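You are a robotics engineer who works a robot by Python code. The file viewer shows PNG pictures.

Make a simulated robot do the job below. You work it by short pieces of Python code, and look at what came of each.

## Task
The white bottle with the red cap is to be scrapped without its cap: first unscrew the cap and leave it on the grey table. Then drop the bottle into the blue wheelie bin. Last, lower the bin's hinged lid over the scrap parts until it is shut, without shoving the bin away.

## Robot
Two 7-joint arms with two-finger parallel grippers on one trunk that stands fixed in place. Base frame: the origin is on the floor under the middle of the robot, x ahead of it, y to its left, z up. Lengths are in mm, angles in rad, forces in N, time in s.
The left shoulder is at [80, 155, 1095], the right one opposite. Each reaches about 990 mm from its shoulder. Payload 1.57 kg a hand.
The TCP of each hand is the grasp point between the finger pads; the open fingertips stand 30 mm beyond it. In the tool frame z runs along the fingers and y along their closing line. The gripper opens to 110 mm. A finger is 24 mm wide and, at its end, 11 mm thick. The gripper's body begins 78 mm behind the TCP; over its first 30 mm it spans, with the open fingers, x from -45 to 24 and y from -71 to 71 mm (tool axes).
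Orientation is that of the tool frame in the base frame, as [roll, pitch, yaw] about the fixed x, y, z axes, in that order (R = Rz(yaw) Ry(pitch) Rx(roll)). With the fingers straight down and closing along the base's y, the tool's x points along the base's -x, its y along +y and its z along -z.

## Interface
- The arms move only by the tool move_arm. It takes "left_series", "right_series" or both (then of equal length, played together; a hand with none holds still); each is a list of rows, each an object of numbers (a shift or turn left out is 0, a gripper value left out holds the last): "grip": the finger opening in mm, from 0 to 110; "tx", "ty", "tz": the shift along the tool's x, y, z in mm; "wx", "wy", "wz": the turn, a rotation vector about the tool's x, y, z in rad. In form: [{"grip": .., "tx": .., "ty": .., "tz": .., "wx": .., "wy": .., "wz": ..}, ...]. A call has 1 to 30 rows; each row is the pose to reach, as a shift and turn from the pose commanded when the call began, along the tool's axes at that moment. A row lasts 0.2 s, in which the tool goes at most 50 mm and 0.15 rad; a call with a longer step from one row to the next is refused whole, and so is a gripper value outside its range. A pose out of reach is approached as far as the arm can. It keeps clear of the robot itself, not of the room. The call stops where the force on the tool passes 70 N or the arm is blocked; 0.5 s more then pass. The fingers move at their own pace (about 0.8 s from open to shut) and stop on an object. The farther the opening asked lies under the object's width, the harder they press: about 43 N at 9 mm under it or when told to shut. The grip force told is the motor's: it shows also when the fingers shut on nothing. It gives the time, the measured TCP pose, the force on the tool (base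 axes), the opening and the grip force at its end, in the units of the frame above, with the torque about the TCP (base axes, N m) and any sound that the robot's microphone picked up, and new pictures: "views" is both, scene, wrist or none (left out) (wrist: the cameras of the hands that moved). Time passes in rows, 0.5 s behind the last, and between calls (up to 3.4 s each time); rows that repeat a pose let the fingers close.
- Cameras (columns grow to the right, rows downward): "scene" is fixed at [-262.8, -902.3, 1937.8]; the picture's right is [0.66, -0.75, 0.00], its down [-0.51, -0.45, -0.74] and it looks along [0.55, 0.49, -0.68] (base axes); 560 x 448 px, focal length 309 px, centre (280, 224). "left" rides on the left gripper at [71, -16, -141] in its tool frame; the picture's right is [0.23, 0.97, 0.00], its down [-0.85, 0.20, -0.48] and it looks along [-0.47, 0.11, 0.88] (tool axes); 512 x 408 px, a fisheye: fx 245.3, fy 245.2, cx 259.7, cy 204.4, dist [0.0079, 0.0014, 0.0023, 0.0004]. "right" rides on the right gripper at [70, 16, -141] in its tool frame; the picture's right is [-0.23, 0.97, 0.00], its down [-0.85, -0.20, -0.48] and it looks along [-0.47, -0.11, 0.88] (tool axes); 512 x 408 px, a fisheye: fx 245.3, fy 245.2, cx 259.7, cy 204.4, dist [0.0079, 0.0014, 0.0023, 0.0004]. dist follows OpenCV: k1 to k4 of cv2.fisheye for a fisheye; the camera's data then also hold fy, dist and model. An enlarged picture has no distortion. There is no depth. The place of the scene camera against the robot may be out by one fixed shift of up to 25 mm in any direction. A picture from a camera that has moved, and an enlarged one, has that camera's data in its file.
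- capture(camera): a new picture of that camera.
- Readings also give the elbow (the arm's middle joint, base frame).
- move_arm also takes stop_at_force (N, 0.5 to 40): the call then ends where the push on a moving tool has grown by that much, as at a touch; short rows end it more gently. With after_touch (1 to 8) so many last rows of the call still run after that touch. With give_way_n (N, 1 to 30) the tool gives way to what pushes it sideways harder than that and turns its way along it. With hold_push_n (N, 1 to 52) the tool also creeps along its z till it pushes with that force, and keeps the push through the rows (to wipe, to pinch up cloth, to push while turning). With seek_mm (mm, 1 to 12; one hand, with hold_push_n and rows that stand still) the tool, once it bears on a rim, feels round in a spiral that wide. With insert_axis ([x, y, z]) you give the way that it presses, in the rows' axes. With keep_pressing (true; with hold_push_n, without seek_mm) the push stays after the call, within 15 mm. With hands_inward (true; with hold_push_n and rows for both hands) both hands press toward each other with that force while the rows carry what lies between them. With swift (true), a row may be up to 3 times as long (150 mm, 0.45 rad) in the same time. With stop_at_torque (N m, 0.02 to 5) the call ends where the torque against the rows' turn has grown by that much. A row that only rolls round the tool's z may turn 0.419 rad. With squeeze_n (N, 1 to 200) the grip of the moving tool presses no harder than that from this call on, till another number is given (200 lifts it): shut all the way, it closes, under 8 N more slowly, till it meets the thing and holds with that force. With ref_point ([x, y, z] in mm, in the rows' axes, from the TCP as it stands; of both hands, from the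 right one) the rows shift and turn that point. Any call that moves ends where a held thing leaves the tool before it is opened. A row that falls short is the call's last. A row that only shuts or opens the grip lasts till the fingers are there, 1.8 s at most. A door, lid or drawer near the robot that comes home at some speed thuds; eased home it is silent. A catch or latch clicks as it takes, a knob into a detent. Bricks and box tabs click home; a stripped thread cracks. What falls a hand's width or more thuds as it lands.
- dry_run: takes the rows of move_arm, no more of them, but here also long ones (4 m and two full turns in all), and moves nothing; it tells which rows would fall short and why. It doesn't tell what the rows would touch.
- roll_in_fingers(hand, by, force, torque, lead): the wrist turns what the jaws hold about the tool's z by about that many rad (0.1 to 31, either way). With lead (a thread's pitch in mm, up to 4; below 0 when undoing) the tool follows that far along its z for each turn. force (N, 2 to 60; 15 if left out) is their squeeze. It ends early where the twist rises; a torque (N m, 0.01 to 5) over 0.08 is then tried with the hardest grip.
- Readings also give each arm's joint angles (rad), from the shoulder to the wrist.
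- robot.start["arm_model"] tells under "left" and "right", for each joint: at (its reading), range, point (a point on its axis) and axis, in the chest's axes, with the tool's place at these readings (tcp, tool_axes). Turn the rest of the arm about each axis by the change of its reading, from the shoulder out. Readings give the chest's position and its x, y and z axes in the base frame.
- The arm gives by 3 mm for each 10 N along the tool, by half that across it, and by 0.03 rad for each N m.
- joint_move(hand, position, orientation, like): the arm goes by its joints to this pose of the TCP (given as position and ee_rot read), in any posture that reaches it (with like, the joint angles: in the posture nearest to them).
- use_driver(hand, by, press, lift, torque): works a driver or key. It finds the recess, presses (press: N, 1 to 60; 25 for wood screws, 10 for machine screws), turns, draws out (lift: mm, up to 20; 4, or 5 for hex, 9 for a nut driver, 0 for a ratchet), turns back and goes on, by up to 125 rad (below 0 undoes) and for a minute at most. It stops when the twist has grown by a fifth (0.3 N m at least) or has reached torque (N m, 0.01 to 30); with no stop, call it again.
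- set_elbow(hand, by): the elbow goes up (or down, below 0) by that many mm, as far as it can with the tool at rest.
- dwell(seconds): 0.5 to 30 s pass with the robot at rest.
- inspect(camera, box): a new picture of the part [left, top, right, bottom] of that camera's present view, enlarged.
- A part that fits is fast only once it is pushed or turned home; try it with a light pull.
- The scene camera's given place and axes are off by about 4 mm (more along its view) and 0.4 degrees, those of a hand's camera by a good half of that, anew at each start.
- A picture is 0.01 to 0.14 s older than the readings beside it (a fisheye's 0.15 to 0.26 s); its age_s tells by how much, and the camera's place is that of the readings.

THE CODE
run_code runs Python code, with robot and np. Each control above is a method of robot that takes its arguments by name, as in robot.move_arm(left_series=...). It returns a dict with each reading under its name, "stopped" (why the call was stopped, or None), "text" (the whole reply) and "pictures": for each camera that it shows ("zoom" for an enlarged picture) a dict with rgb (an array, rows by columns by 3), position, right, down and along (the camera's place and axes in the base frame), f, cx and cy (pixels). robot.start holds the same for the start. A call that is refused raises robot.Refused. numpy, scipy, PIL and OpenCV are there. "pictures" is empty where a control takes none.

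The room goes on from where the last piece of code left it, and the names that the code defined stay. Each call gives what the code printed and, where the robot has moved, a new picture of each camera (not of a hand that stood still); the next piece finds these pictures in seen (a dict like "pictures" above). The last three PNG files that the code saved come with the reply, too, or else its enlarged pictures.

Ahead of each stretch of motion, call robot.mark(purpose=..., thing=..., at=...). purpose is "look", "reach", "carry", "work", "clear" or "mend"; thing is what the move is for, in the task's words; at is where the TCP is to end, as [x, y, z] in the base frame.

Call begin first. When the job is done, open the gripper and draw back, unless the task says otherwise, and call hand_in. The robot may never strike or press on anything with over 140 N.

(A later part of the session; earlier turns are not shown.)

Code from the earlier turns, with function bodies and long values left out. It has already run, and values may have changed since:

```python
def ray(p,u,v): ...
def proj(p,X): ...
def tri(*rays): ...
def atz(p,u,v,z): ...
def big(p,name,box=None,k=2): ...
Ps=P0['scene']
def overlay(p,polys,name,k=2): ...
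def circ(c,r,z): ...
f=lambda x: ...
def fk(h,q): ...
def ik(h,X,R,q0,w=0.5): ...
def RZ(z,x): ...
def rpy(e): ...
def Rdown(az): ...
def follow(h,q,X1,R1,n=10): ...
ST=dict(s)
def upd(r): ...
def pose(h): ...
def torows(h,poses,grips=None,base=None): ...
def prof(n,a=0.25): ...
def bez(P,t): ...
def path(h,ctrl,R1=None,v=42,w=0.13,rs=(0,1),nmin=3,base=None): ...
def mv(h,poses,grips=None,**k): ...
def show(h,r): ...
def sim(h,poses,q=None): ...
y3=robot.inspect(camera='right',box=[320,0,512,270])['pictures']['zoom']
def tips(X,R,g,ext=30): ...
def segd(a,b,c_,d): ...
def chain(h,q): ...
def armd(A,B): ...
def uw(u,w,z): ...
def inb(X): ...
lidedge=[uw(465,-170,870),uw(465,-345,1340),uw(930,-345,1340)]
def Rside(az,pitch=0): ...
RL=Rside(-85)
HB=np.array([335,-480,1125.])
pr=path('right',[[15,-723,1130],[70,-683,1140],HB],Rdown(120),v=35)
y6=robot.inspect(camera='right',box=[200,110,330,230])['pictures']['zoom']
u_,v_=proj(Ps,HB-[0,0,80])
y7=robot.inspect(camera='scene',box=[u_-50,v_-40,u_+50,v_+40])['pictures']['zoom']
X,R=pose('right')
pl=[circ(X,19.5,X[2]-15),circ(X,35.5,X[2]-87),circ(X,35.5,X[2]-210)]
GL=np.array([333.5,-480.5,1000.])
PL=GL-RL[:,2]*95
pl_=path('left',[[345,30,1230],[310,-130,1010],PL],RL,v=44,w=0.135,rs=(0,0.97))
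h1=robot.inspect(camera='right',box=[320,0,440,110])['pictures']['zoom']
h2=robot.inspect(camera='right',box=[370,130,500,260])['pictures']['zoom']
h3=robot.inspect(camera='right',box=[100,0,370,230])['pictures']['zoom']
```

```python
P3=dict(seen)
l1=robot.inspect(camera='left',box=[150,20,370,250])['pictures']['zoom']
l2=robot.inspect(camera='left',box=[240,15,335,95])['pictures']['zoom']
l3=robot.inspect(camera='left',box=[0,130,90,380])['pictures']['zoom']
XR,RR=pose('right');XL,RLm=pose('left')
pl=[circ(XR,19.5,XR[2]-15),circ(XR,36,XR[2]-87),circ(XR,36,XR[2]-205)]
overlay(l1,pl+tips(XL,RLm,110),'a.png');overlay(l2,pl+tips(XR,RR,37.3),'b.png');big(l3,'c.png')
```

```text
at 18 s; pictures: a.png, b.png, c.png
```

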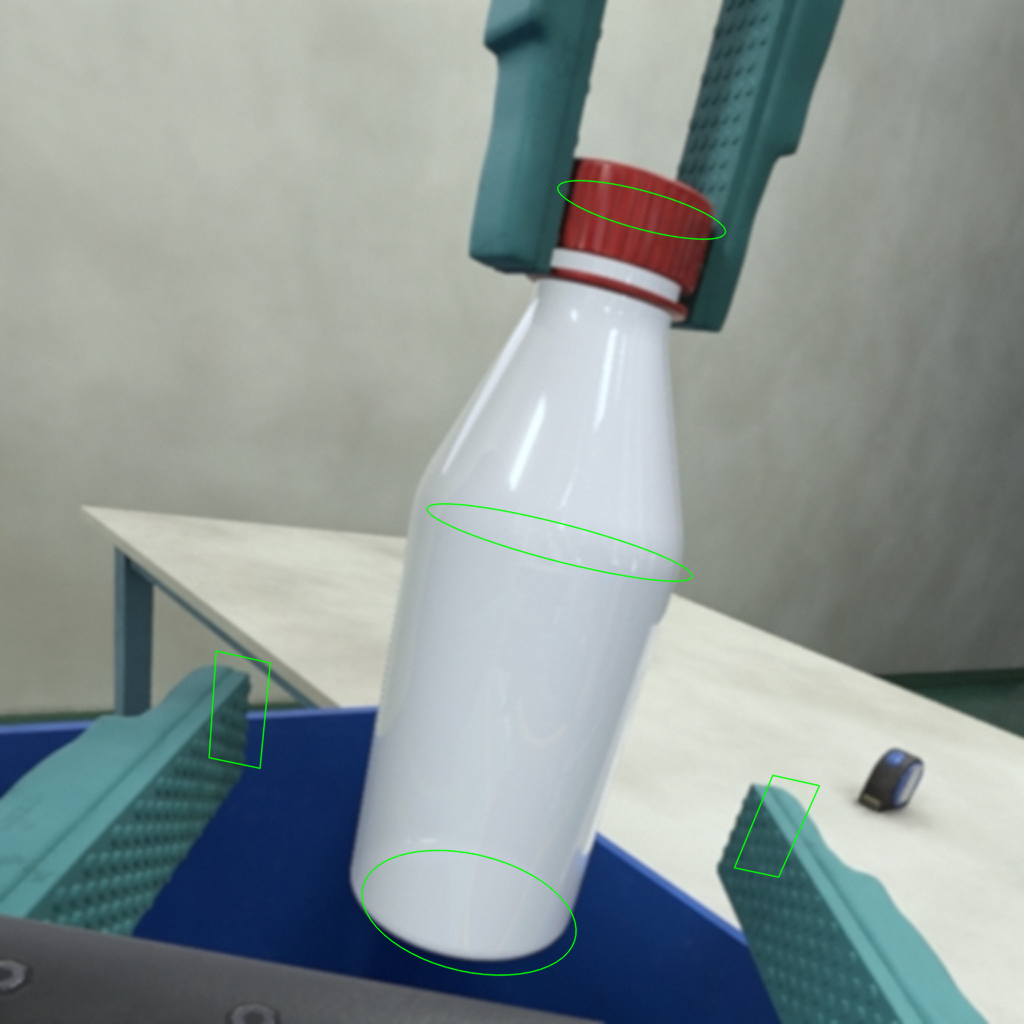

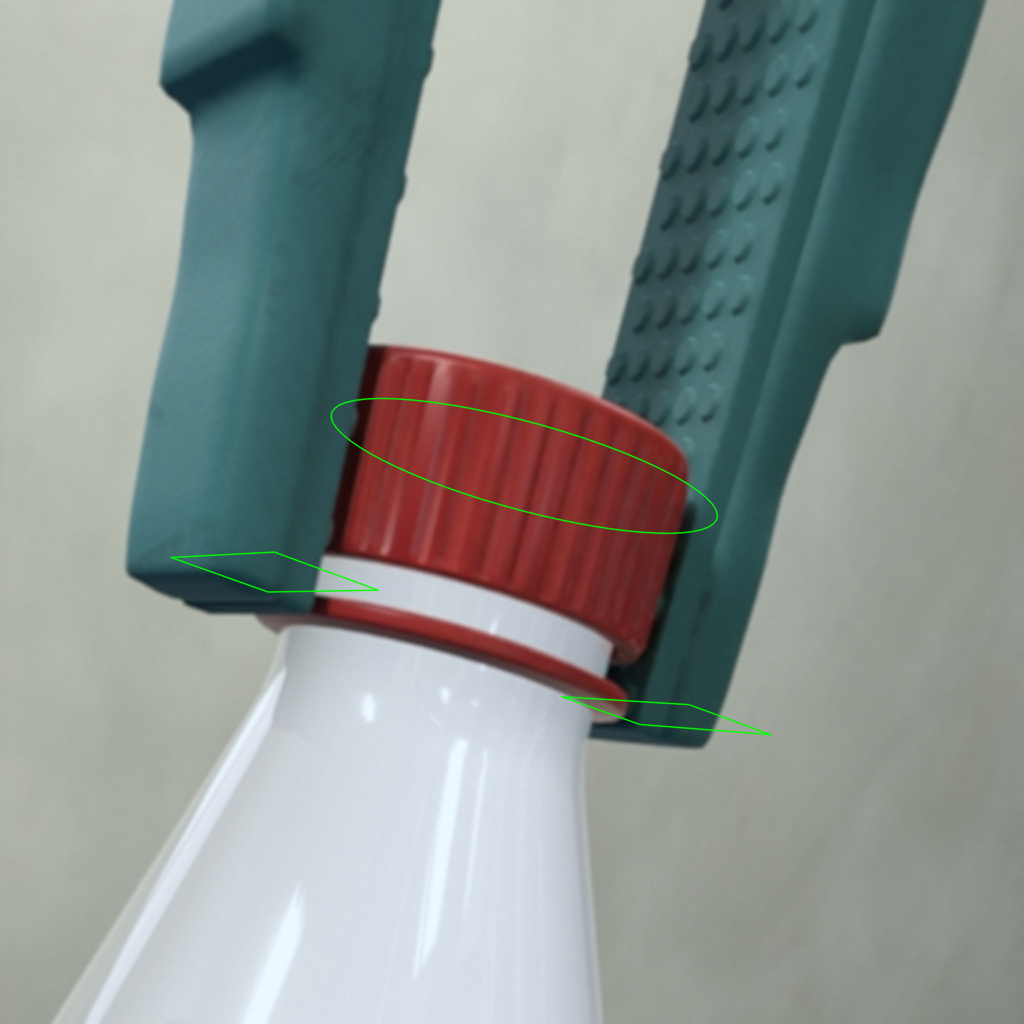

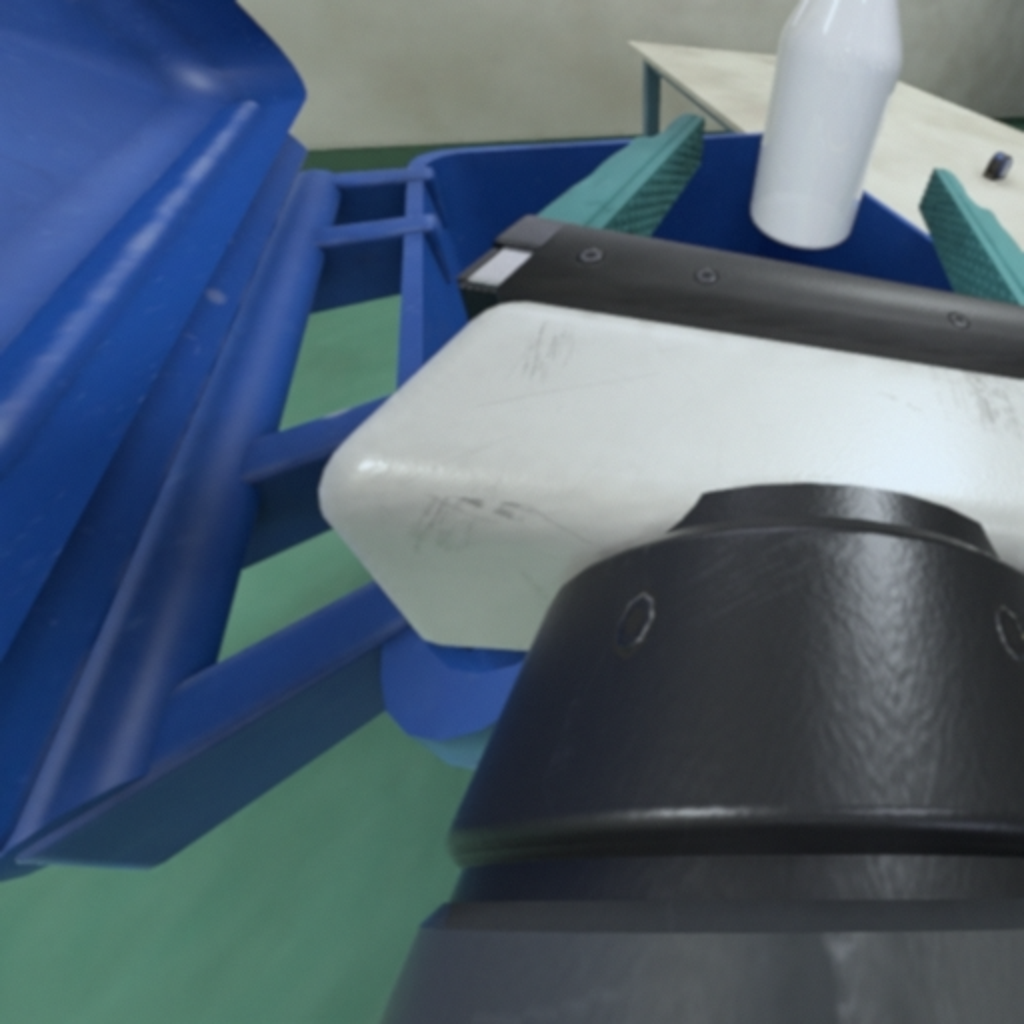

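```python
GL=np.array([332,-480.5,1000.])
robot.mark(purpose='reach',thing='white bottle',at=GL.tolist())
pp=path('left',[GL],RL,v=25)
n=len(pp)
r=mv('left',pp+[pp[-1]]*2,[110]*(n-2)+[95,95]+[0,0],squeeze_n=40)
show('right',r)
```

```text
stopped None t 20.4 {'position': [332.4, -480.5, 1000.7], 'ee_rot': [2.175, -1.567, -0.515], 'contact_force': [3.0, 0.0, -0.2], 'mean force': [2.69, -0.82, 0.14], 'moment': [0.15, 0.15, -0.01], 'gripper_width': 65.7, 'grip_force': 42.7, 'joint angles': [-0.653, 1.056, 0.44, 2.012, 2.602, 1.108, -0.283], 'elbow': [354.9, -46.3, 1291.4]} {"left joints allow a turn about the tool's z of": [2.443, -4.363]}
stopped None t 20.4 {'position': [332.8, -480.5, 1127.4], 'ee_rot': [-3.141, 0.0, 2.089], 'contact_force': [-3.0, 0.7, -1.1], 'mean force': [-2.69, 0.86, -0.29], 'moment': [-0.06, 0.25, 0.06], 'gripper_width': 37.2, 'grip_force': 27.7, 'joint angles': [0.051, -0.033, -0.763, 1.901, -0.143, 1.148, 0.29], 'elbow': [91.8, -242.7, 1478.0]} {"left joints allow a turn about the tool's z of": [2.443, -4.363]}
at 20 s; pictures: scene, left
```

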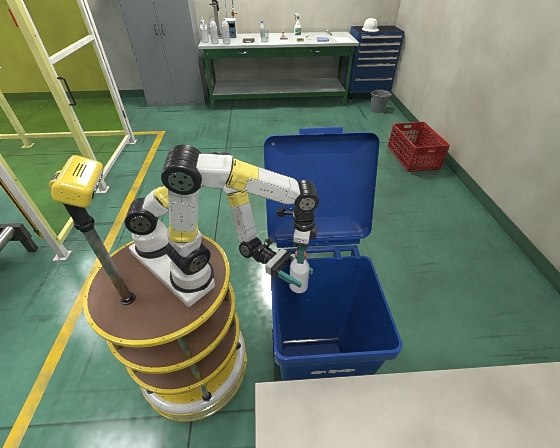

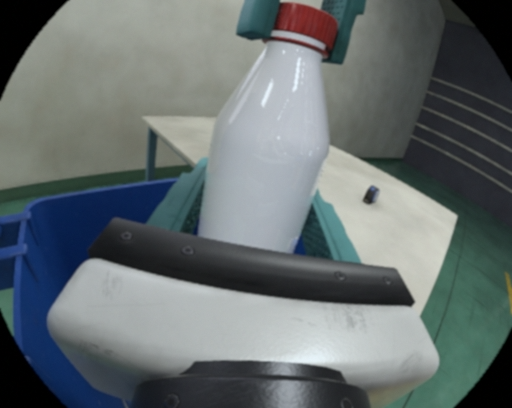

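```python
robot.mark(purpose='reach',thing='red cap',at=[333,-480,1134])
r=upd(robot.move_arm(right_series=[dict(grip=47),dict(grip=47,tz=-3),dict(grip=47,tz=-7)]));show('right',r);show('left',r)
l4=robot.inspect(camera='left',box=[230,0,380,90])['pictures']['zoom']
y8=robot.inspect(camera='right',box=[200,120,330,240])['pictures']['zoom']
```

```text
stopped None t 22.0 {'position': [334.9, -481.4, 1134.5], 'ee_rot': [3.137, 0.002, 2.089], 'contact_force': [-0.2, 0.1, 0.4], 'moment': [-0.01, 0.02, -0.01], 'gripper_width': 47.2, 'grip_force': 0.1, 'joint angles': [0.051, -0.04, -0.757, 1.885, -0.143, 1.168, 0.291], 'elbow': [91.0, -246.0, 1478.3]} {"right joints allow a turn about the tool's z of": [2.618, -3.316]}
stopped None t 22.0 {'position': [330.5, -480.6, 999.4], 'ee_rot': [-0.336, -1.569, 1.995], 'contact_force': [-0.4, 1.0, 0.2], 'moment': [-0.02, -0.02, 0.03], 'gripper_width': 65.7, 'grip_force': 42.6, 'joint angles': [-0.654, 1.059, 0.438, 2.014, 2.602, 1.115, -0.288], 'elbow': [357.1, -47.1, 1291.1]} {"right joints allow a turn about the tool's z of": [2.618, -3.316]}
at 22 s; pictures: scene, right, left, 048_zoom.png, 049_zoom.png
```

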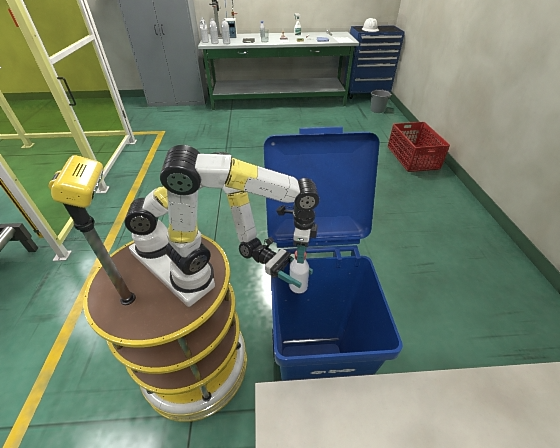

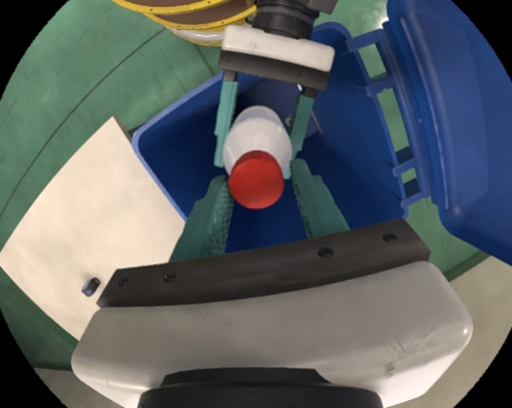

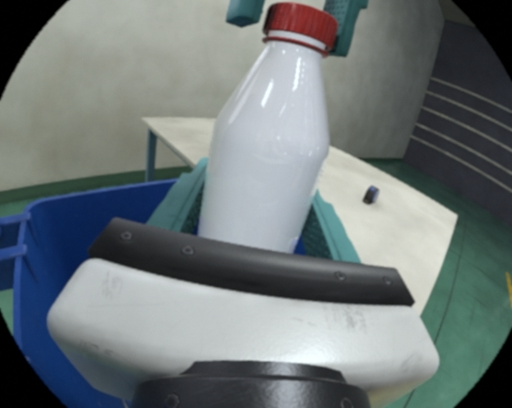

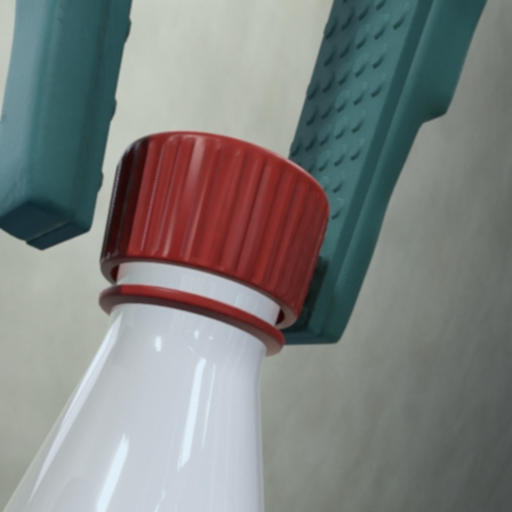

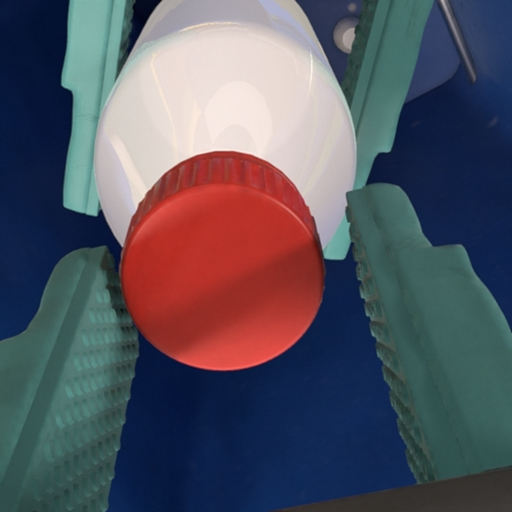

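```python
X,R=pose('right')
def intool(p,uv,z,X,R):
    o,d=ray(p,*uv);o=R.T@(o-X);d=R.T@d;return (o+d*(z-o[2])/d[2]).round(1)
for uv in((107,247),(138,352),(347,193),(362,300)):print(intool(y8,uv,30,X,R))
for z in(10,13,16,19):
    a=intool(y8,(121,277),z,X,R);b=intool(y8,(325,277),z,X,R);print(z,(a+b)/2,np.linalg.norm(a-b),(intool(y8,(223,183),z,X,R)+intool(y8,(223,370),z,X,R))/2)
a,_=tri(ray(y8,223,275),ray(l4,225,192));print(a,_,R.T@(a-X))
a,_=tri(ray(y8,347,193),ray(l4,91,230));print(a,_,R.T@(a-X))
```

```text
[ 10.  -24.3  30. ]
[-14.7 -24.8  30. ]
[10.1 25.  30. ]
[-13.5  24.1  30. ]
10 [ 6.65 -0.75 10.  ] 37.087194555533586 [ 5.8  -0.95 10.  ]
13 [ 5.4  -1.05 13.  ] 37.88891658519678 [ 4.5 -1.3 13. ]
16 [ 4.1 -1.4 16. ] 38.61605883567094 [ 3.25 -1.6  16.  ]
19 [ 2.85 -1.75 19.  ] 39.320478125272075 [ 1.9  -1.95 19.  ]
[ 332.9 -480.1 1113.7] [0.8, 0.8] [ 2.16156007 -1.18899975 20.79047709]
[ 353.2 -461.7 1099.3] [0.3, 0.3] [ 8.11961328 25.49335491 35.30128518]
at 22 s; pictures: none, as the robot has not moved
```

```python
T=X+R@np.array([5.2,-1.3,0])
robot.mark(purpose='reach',thing='red cap',at=T.round().tolist())
r=upd(robot.move_arm(right_series=[dict(tx=5.2,ty=-1.3)]));show('right',r)
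y9=robot.inspect(camera='right',box=[200,120,330,240])['pictures']['zoom']
robot.mark(purpose='work',thing='red cap',at=T.round().tolist())
r=upd(robot.roll_in_fingers(hand='right',by=-14,force=30,torque=2.0,lead=-3));print(r['text'])
l5=robot.inspect(camera='left',box=[230,0,380,90])['pictures']['zoom']
```

```text
stopped None t 22.7 {'position': [331.7, -476.4, 1133.5], 'ee_rot': [3.137, 0.002, 2.089], 'contact_force': [0.6, 0.4, 1.0], 'moment': [0.01, -0.01, 0.02], 'gripper_width': 47.2, 'grip_force': 0.1, 'joint angles': [0.045, -0.059, -0.749, 1.904, -0.161, 1.166, 0.312], 'elbow': [85.0, -245.1, 1480.8]} {"right joints allow a turn about the tool's z of": [2.618, -3.316]}
clock: 35.5
left_position: [330.5, -480.5, 999.4]
left_ee_rot: [0.03, -1.568, 1.627]
left_contact_force: [-0.1, 1.5, 0.5]
left_moment: [-0.06, 0.07, -0.02]
left_gripper_width: 65.7
left_grip_force: 42.6
left_joint angles: [-0.654, 1.059, 0.438, 2.014, 2.601, 1.117, -0.288]
left_elbow: [354.5, -45.0, 1294.5]
right_position: [331.7, -474.5, 1140.2]
right_ee_rot: [3.136, -0.002, -1.226]
right_contact_force: [-0.4, 0.1, -0.1]
right_moment: [0.0, 0.01, 0.01]
right_gripper_width: 37.1
right_grip_force: 28.2
right_joint angles: [0.047, -0.066, -0.733, 1.89, -0.176, 1.19, -2.642]
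right_elbow: [81.2, -241.0, 1480.5]
chest position: [81.8, -1.8, 1093.8]
chest axes: [[1.0, 0.0, -0.0024], [0.0, 1.0, 0.0017], [0.0024, -0.0017, 1.0]]
fingers rolled: -6.109
strokes: 3
stopped: it has come off its thread and is still held
at 36 s; pictures: scene, right, left, 052_zoom.png, 054_zoom.png
```

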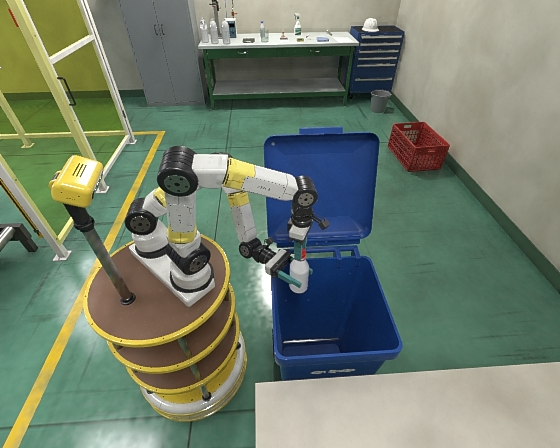

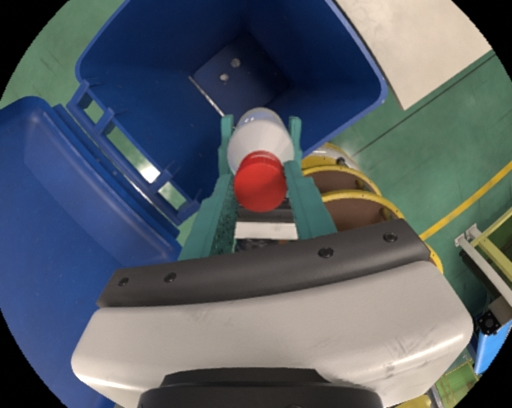

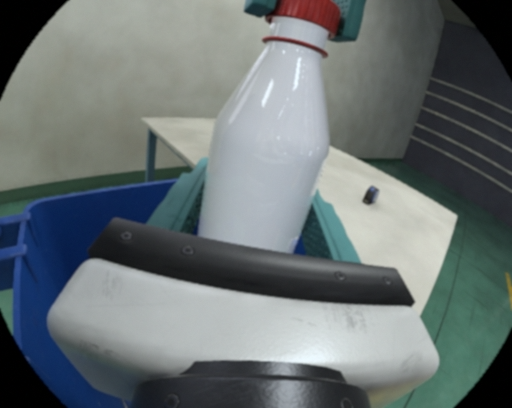

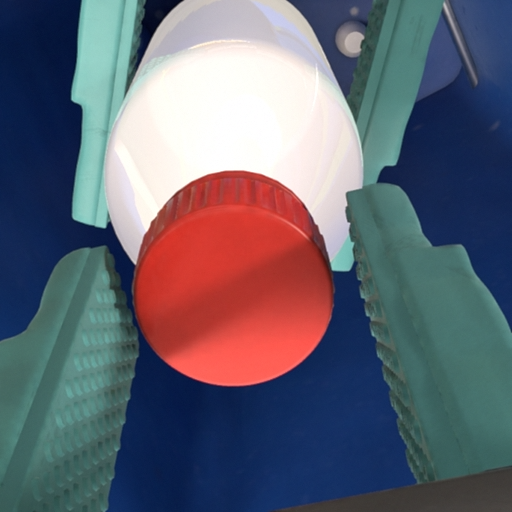

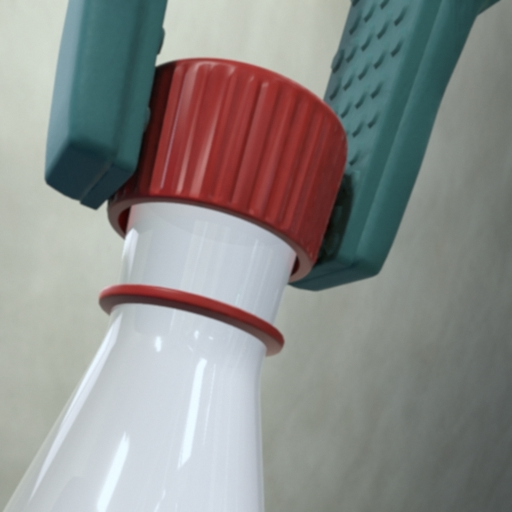

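```python
P4=dict(seen)
g1=robot.inspect(camera='right',box=[0,50,230,290])['pictures']['zoom']
g2=robot.inspect(camera='right',box=[60,0,420,260])['pictures']['zoom']
g3=robot.inspect(camera='left',box=[0,60,120,300])['pictures']['zoom']
big(g1,'a.png');big(g2,'b.png');big(g3,'c.png')
```

```text
at 36 s; pictures: a.png, b.png, c.png
```

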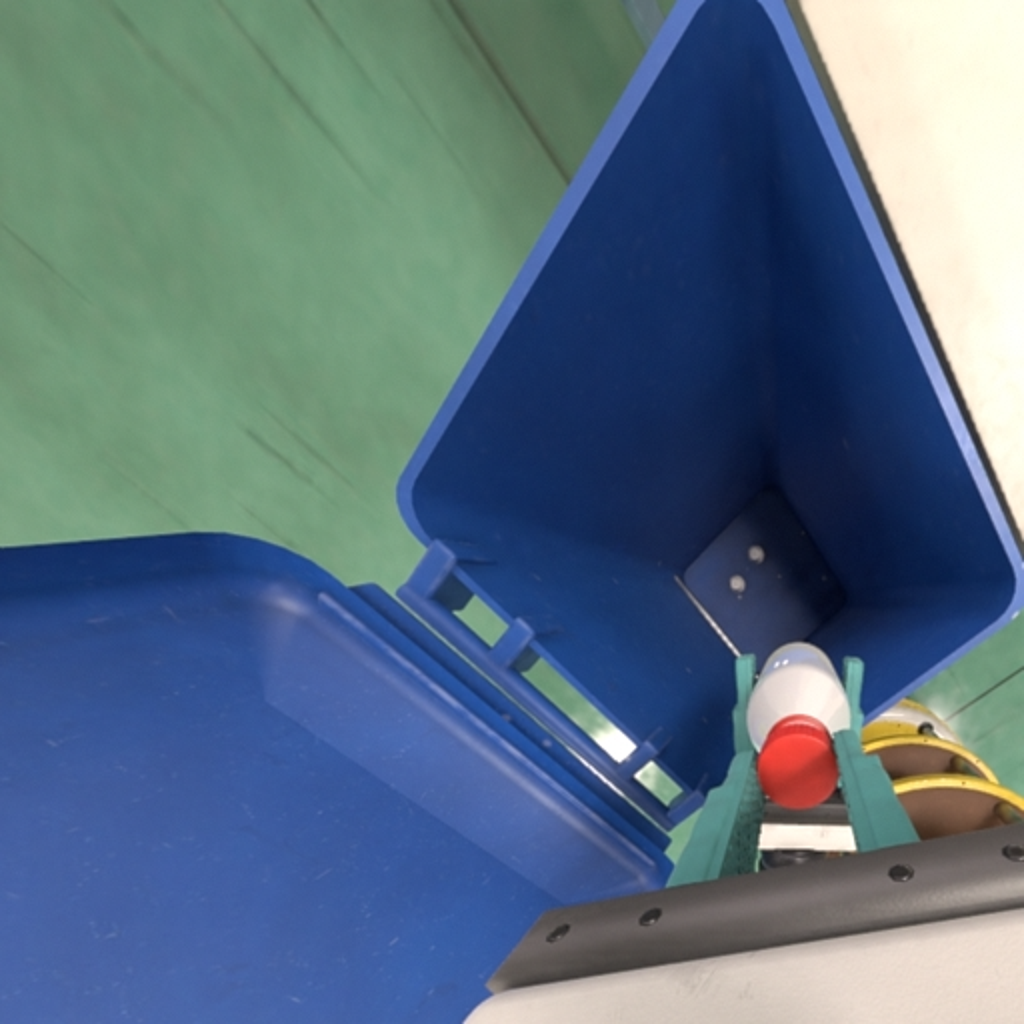

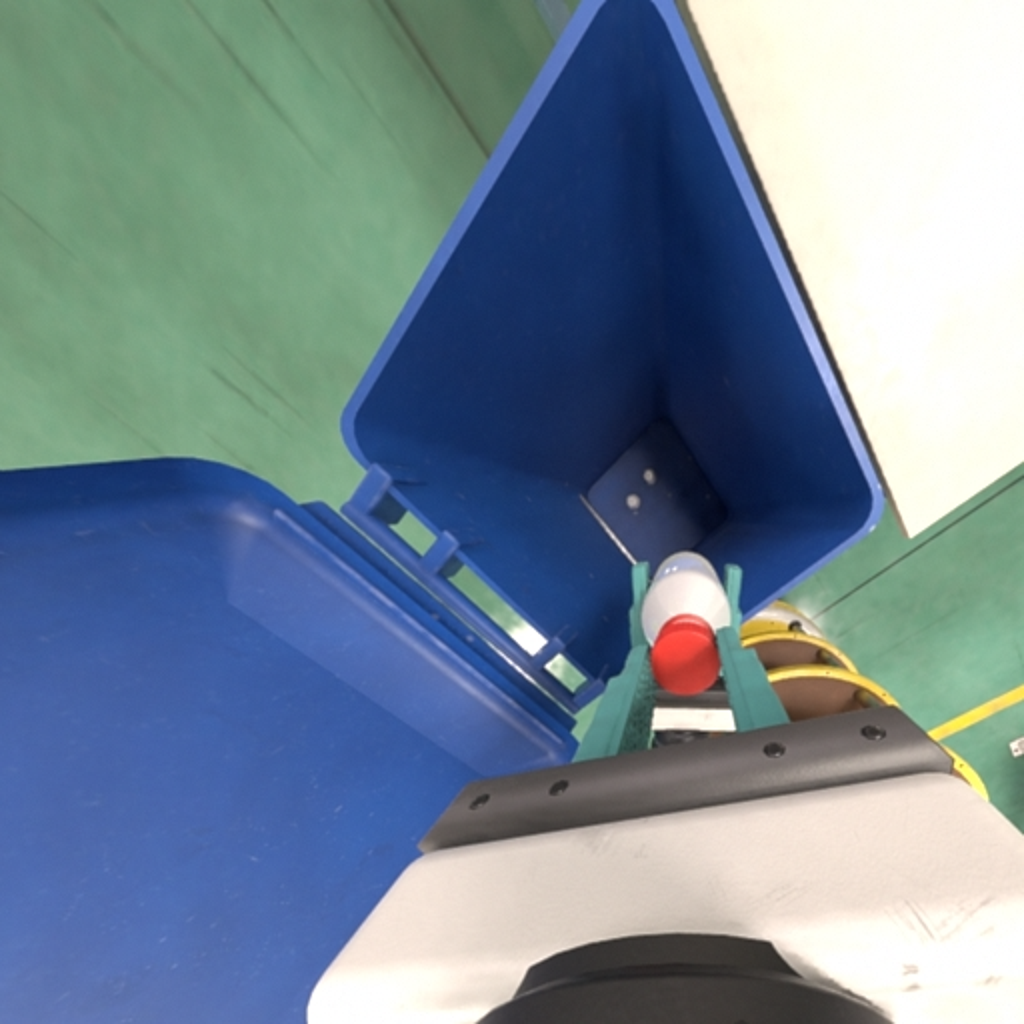

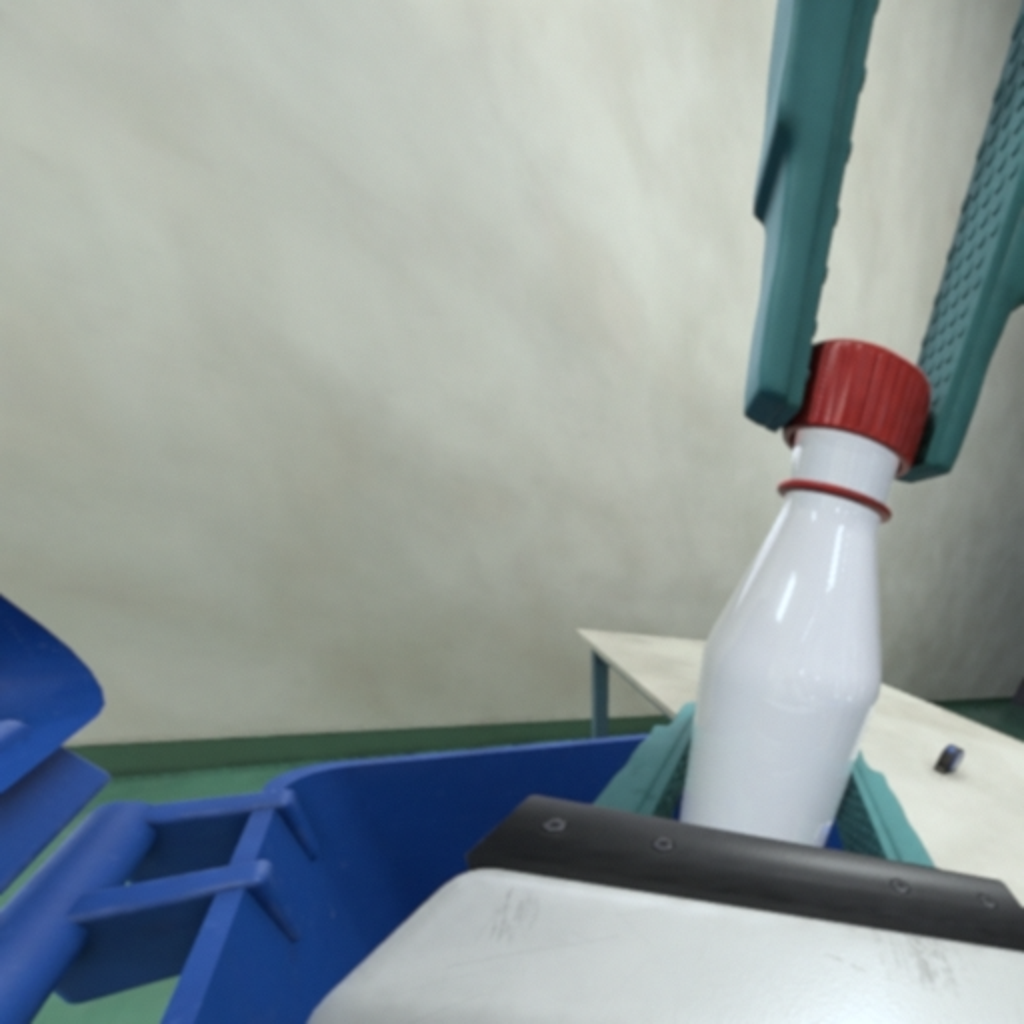

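```python
X,R=pose('right')
TP=uw(490,505,800)
up=[(X+[0,0,d],R) for d in(5,14,26)]
pp=up+path('right',[X+[-25,-20,75],uw(490,505,1160),uw(490,505,950),TP],Rdown(-190),v=42,w=0.14,base=up[-1],rs=(0,0.9))
print(len(pp),[inb(p[0]).round().tolist() for p in pp])
print([q.round(2).tolist() for q,e in sim('right',pp)][::4])
t=robot.dry_run(right_series=torows('right',pp))['text'];print(t)
if 'every row is in reach' in t:
    robot.mark(purpose='carry',thing='red cap',at=uw(490,505,781).round().tolist())
    r=mv('right',pp)
```

```text
24 [[570.0, 101.0, 1145.0], [570.0, 101.0, 1154.0], [570.0, 101.0, 1166.0], [570.0, 105.0, 1170.0], [567.0, 120.0, 1177.0], [562.0, 144.0, 1181.0], [556.0, 177.0, 1180.0], [549.0, 212.0, 1176.0], [542.0, 248.0, 1167.0], [535.0, 284.0, 1156.0], [528.0, 318.0, 1141.0], [521.0, 351.0, 1124.0], [515.0, 382.0, 1103.0], [509.0, 410.0, 1079.0], [504.0, 436.0, 1052.0], [500.0, 458.0, 1021.0], [496.0, 475.0, 988.0], [493.0, 488.0, 953.0], [492.0, 497.0, 916.0], [491.0, 502.0, 880.0], [490.0, 504.0, 847.0], [490.0, 505.0, 822.0], [490.0, 505.0, 806.0], [490.0, 505.0, 800.0]]
[[0.05, -0.05, -0.73, 1.87, -0.17, 1.2, -2.64], [0.06, -0.09, -0.73, 1.8, -0.18, 1.29, -2.59], [0.23, -0.07, -0.92, 1.78, -0.13, 1.27, -2.49], [0.62, 0.23, -1.08, 1.73, 0.24, 1.15, -2.58], [0.99, 0.57, -1.01, 1.68, 0.61, 1.05, -2.45], [1.14, 0.85, -0.91, 1.67, 0.9, 0.9, -2.22]]
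every row is in reach
stopped None t 40.6 {'position': [-11.8, -707.4, 800.8], 'ee_rot': [-3.138, -0.001, 2.971], 'contact_force': [-0.4, -0.1, -0.5], 'moment': [0.05, 0.01, -0.01], 'gripper_width': 37.1, 'grip_force': 27.4, 'joint angles': [1.18, 0.929, -0.864, 1.653, 0.988, 0.855, -2.274], 'elbow': [179.8, -500.5, 1257.6]} {"right joints allow a turn about the tool's z of": [5.411, -2.094]}
at 41 s; pictures: scene, right, left
```

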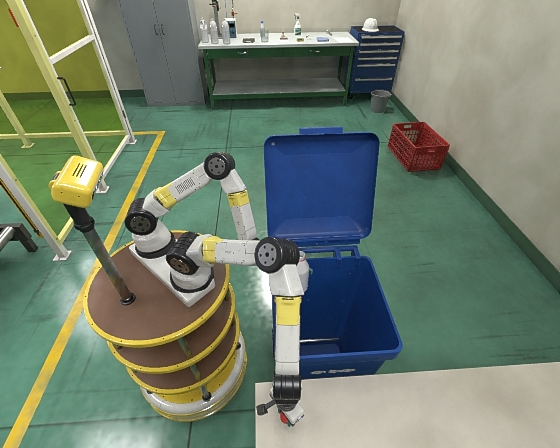

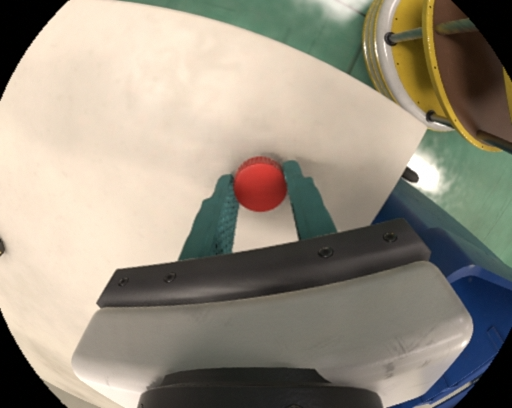

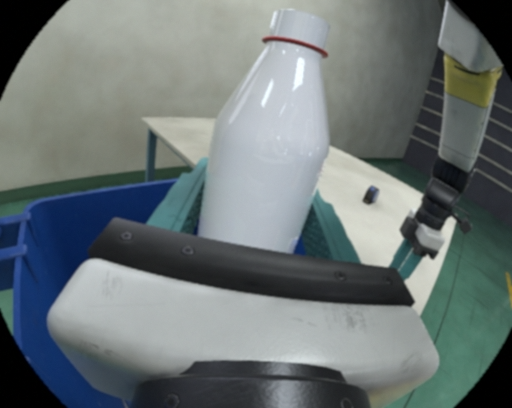

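```python
robot.mark(purpose='carry',thing='red cap',at=[-12,-707,781])
r=upd(robot.move_arm(right_series=[dict(tz=t) for t in(4,8,12,15,18,21,24,27,30)],stop_at_force=3));show('right',r)
```

```text
stopped stopped in row 4 (right hand): the force on the tool changed by as much as was asked; the commanded pose now lies on the row's line, as far along as the tool got t 41.9 {'position': [-10.8, -707.0, 792.9], 'ee_rot': [-3.138, -0.001, 2.971], 'contact_force': [0.0, 0.2, -0.3], 'moment': [-0.01, -0.03, -0.04], 'gripper_width': 37.1, 'grip_force': 27.6, 'joint angles': [1.18, 0.949, -0.866, 1.653, 1.012, 0.85, -2.29], 'elbow': [178.6, -503.5, 1251.4]} {"right joints allow a turn about the tool's z of": [5.411, -2.094], 'stopped in row 4 (right hand)': "the force on the tool changed by as much as was asked; the commanded pose now lies on the row's line, as far along as the tool got"}
at 42 s; pictures: scene, right
```

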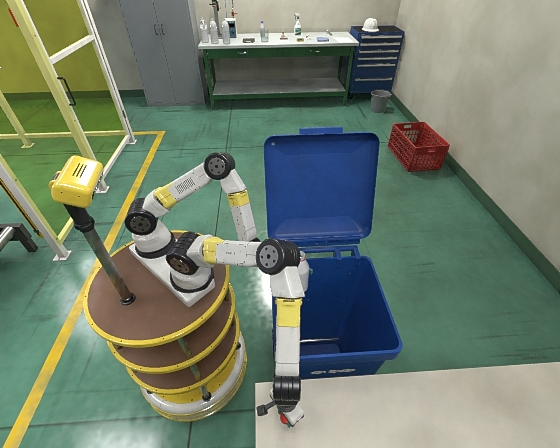

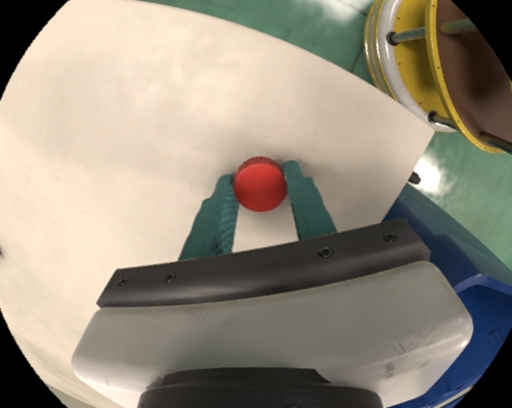

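```python
k1=robot.inspect(camera='left',box=[370,240,430,300])['pictures']['zoom']
k2=robot.inspect(camera='right',box=[200,120,330,240])['pictures']['zoom']
k3=robot.inspect(camera='scene',box=[255,390,325,446])['pictures']['zoom']
print(tri(ray(seen['right'],434.5,130),ray(y3,107.5,253),ray(h3,101,313),ray(g2,454.5,269)))
```

```text
(array([   2.3, -553.5,  758.7]), [1.1, 0.6, 3.5, 2.9])
at 42 s; pictures: 064_zoom.png, 065_zoom.png, 066_zoom.png
```

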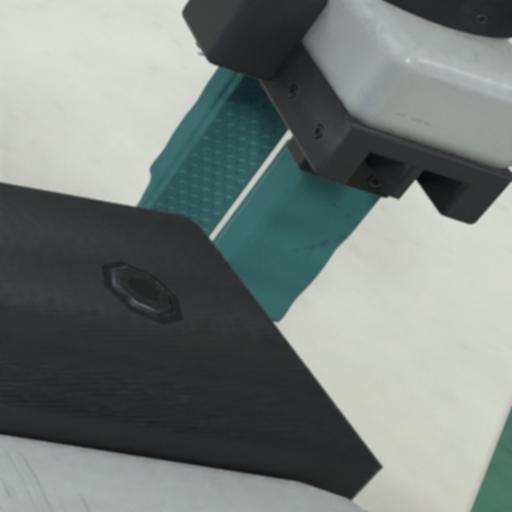

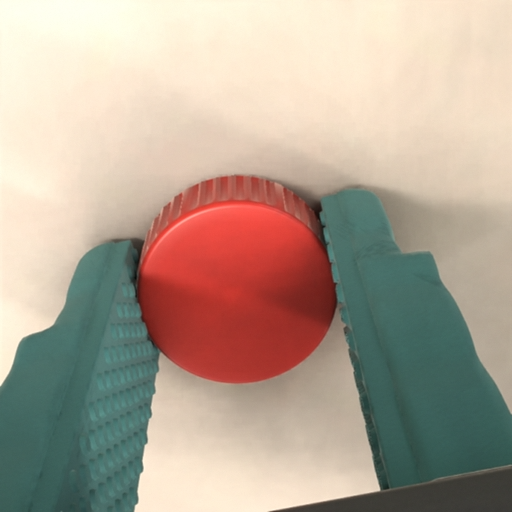

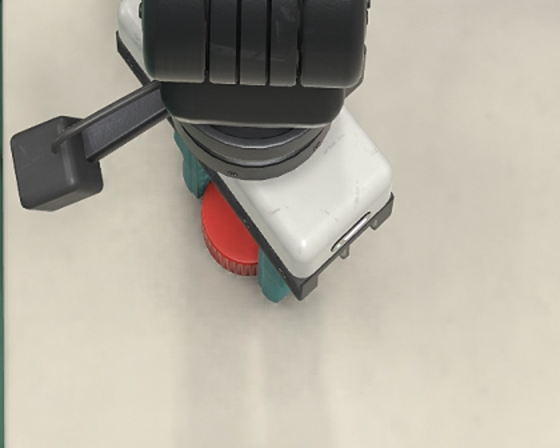

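```python
X,R=pose('right')
T=np.array([0,-690,960.])
robot.mark(purpose='clear',thing='red cap',at=T.tolist())
pp=[(X,R)]+path('right',[X+[0,0,90],T],Rdown(160),v=40,rs=(0.2,1))
r=mv('right',pp,[60]*len(pp))
for uv in((735,582),(755,552),(770,487),(685,577),(845,595)):print(inb(atz(g1,uv[0]/2,uv[1]/2,30)))
```

```text
stopped None t 44.3 {'position': [1.3, -688.9, 959.4], 'ee_rot': [3.136, 0.005, 2.787], 'contact_force': [-1.0, -0.1, -0.4], 'moment': [-0.01, -0.02, 0.01], 'gripper_width': 60.6, 'grip_force': 0.0, 'joint angles': [0.988, 0.686, -1.115, 1.695, 0.785, 1.075, -1.974], 'elbow': [196.2, -436.7, 1347.2]} {"right joints allow a turn about the tool's z of": [5.236, -1.92]}
[764.7  32.4  30. ]
[783.9 126.7  30. ]
[867.7 252.9  30. ]
[863.5 -73.   30. ]
[538.5 265.8  30. ]
at 44 s; pictures: scene, right
```

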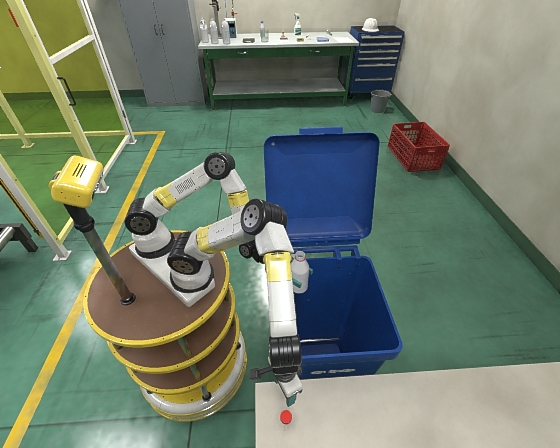

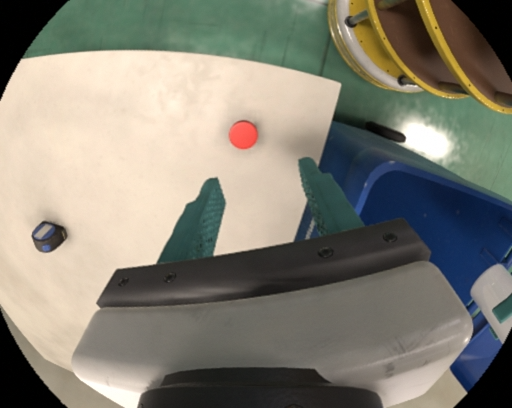

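```python
DP=uw(650,140,955)
pp=path('left',[DP],RL,v=30)
q=sim('left',pp)[-1][0];print(q.round(2),armd(chain('left',q),lidedge),armd(chain('left',q)[2:],chain('right',ST['right_joint angles'])))
robot.mark(purpose='carry',thing='white bottle',at=DP.round().tolist())
r=mv('left',pp)
robot.mark(purpose='clear',thing='white bottle',at=DP.round().tolist())
r=upd(robot.move_arm(left_series=[dict(grip=100)]));show('left',r)
```

```text
[-0.73  1.26  0.42  1.66  2.55  0.98 -0.21] 152.04000734039425 258.59407063157397
stopped None t 45.6 {'position': [359.4, -557.7, 955.3], 'ee_rot': [-0.491, -1.569, 2.149], 'contact_force': [-1.5, 2.0, -0.7], 'moment': [-0.01, 0.04, 0.01], 'gripper_width': 65.7, 'grip_force': 42.5, 'joint angles': [-0.723, 1.248, 0.426, 1.682, 2.552, 0.993, -0.225], 'elbow': [356.1, -95.2, 1226.7]} {"left joints allow a turn about the tool's z of": [2.269, -4.538]}
stopped None t 46.4 {'position': [359.5, -557.5, 955.5], 'ee_rot': [-0.227, -1.57, 1.884], 'contact_force': [0.2, 0.5, 0.0], 'mean force': [-0.46, -0.08, -0.28], 'moment': [-0.01, 0.0, 0.01], 'gripper_width': 99.7, 'grip_force': 0.2, 'joint angles': [-0.721, 1.246, 0.426, 1.684, 2.553, 0.991, -0.225], 'elbow': [354.4, -89.0, 1229.3]} {"left joints allow a turn about the tool's z of": [2.269, -4.538]}
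at 47 s; pictures: scene, left
```

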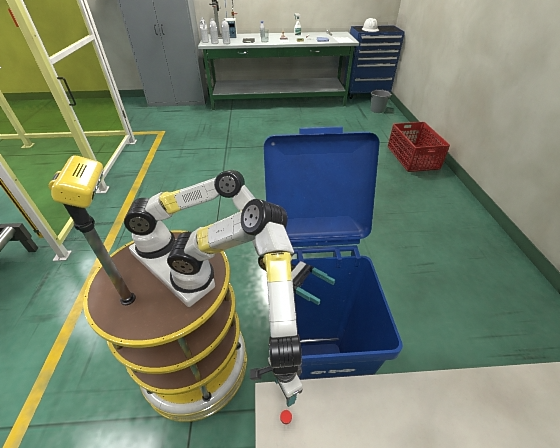

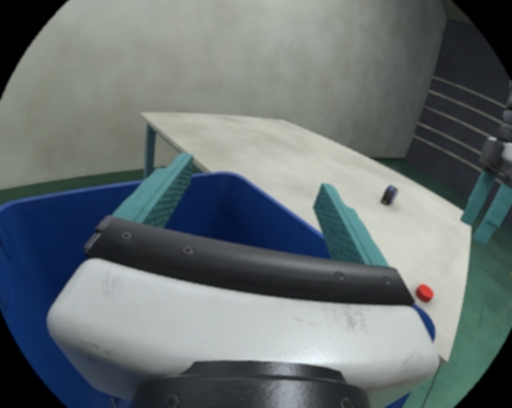

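```python
PK=np.array([430,50,1220.]);RK=Rside(-72,15)
pp=path('left',[[315,-330,1040],[310,-120,1130],PK],RK,v=45)
cr=chain('right',ST['right_joint angles'])
for (X,R),(q,e) in zip(pp,sim('left',pp)):
    ch=chain('left',q);hand=[X+R@np.array(a) for a in([0,70,30],[0,71,-80],[0,-71,-80],[0,-70,30])];cam=[X+R@np.array(a) for a in([-70,0,-160],[95,-16,-141])]
    print(X.round(),q.round(2),round(e,1),'arms',round(armd(ch[2:],cr)),round(armd(hand,cr)),round(armd(cam,cr)),'lid',round(armd(ch,lidedge)),round(armd(hand,lidedge)),round(armd(cam,lidedge)))
print(robot.dry_run(left_series=torows('left',pp))['text'])
```

```text
[ 358. -551.  958.] [-0.72  1.24  0.42  1.7   2.55  0.99 -0.22] 0.0 arms 258 321 300 lid 152 272 211
[ 355. -531.  965.] [-0.7   1.19  0.42  1.78  2.57  1.02 -0.24] 0.0 arms 255 322 286 lid 154 256 198
[ 349. -502.  976.] [-0.67  1.13  0.42  1.9   2.6   1.06 -0.27] 0.0 arms 249 307 267 lid 159 232 181
[ 344. -465.  991.] [-0.63  1.05  0.42  2.04  2.62  1.1  -0.29] 0.0 arms 242 275 246 lid 166 204 167
[ 338. -424. 1006.] [-0.59  0.96  0.42  2.17  2.63  1.13 -0.29] 0.0 arms 230 242 228 lid 175 175 160
[ 334. -384. 1023.] [-0.54  0.87  0.42  2.3   2.63  1.16 -0.29] 0.0 arms 219 212 217 lid 181 151 161
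[ 332. -343. 1039.] [-0.49  0.77  0.42  2.42  2.62  1.17 -0.27] 0.0 arms 218 186 215 lid 184 131 169
[ 331. -302. 1056.] [-0.43  0.66  0.41  2.52  2.58  1.16 -0.24] 0.0 arms 220 167 221 lid 185 119 183
[ 331. -262. 1073.] [ 0.01  0.69  0.81  2.57  2.57  0.95 -0.4 ] 12.3 arms 231 157 224 lid 175 115 198
[ 334. -222. 1090.] [ 0.34  0.71  1.07  2.57  2.5   0.72 -0.4 ] 31.3 arms 251 160 237 lid 161 109 209
[ 339. -182. 1108.] [ 0.56  0.57  1.16  2.57  2.23  0.63 -0.09] 42.0 arms 273 170 258 lid 158 101 219
[ 346. -142. 1126.] [0.8  0.41 1.26 2.57 1.9  0.66 0.27] 44.0 arms 298 184 286 lid 167 91 230
[ 356. -103. 1144.] [1.12 0.21 1.38 2.57 1.66 0.85 0.53] 37.9 arms 323 203 318 lid 187 90 242
[ 369.  -66. 1162.] [ 1.66 -0.7   1.34  2.57  1.66  1.88  0.68] 24.7 arms 333 230 354 lid 213 99 255
[ 384.  -29. 1180.] [ 1.75 -0.76  1.23  2.57  1.59  2.01  0.66] 5.5 arms 320 262 392 lid 239 114 267
[ 401.    4. 1196.] [ 1.81 -0.71  1.2   2.5   1.52  2.01  0.68] 0.0 arms 344 295 428 lid 254 133 278
[ 416.   29. 1209.] [ 1.87 -0.68  1.2   2.43  1.49  2.01  0.7 ] 0.0 arms 363 323 458 lid 264 148 286
[ 426.   45. 1217.] [ 1.92 -0.65  1.21  2.38  1.47  2.01  0.73] 0.0 arms 374 342 478 lid 270 159 292
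[ 430.   50. 1220.] [ 1.93 -0.65  1.21  2.36  1.46  2.01  0.73] 0.0 arms 378 349 485 lid 272 163 295
left hand would fall short: row 9, 10, 11, 12, 13, 14, 15, 16, 17, 18, 19 (row 9: joint 4 at its end (1 is at the shoulder); short by 23.0 mm and 0.017 rad; another posture of the arm reaches the last pose)
at 47 s; pictures: scene
```

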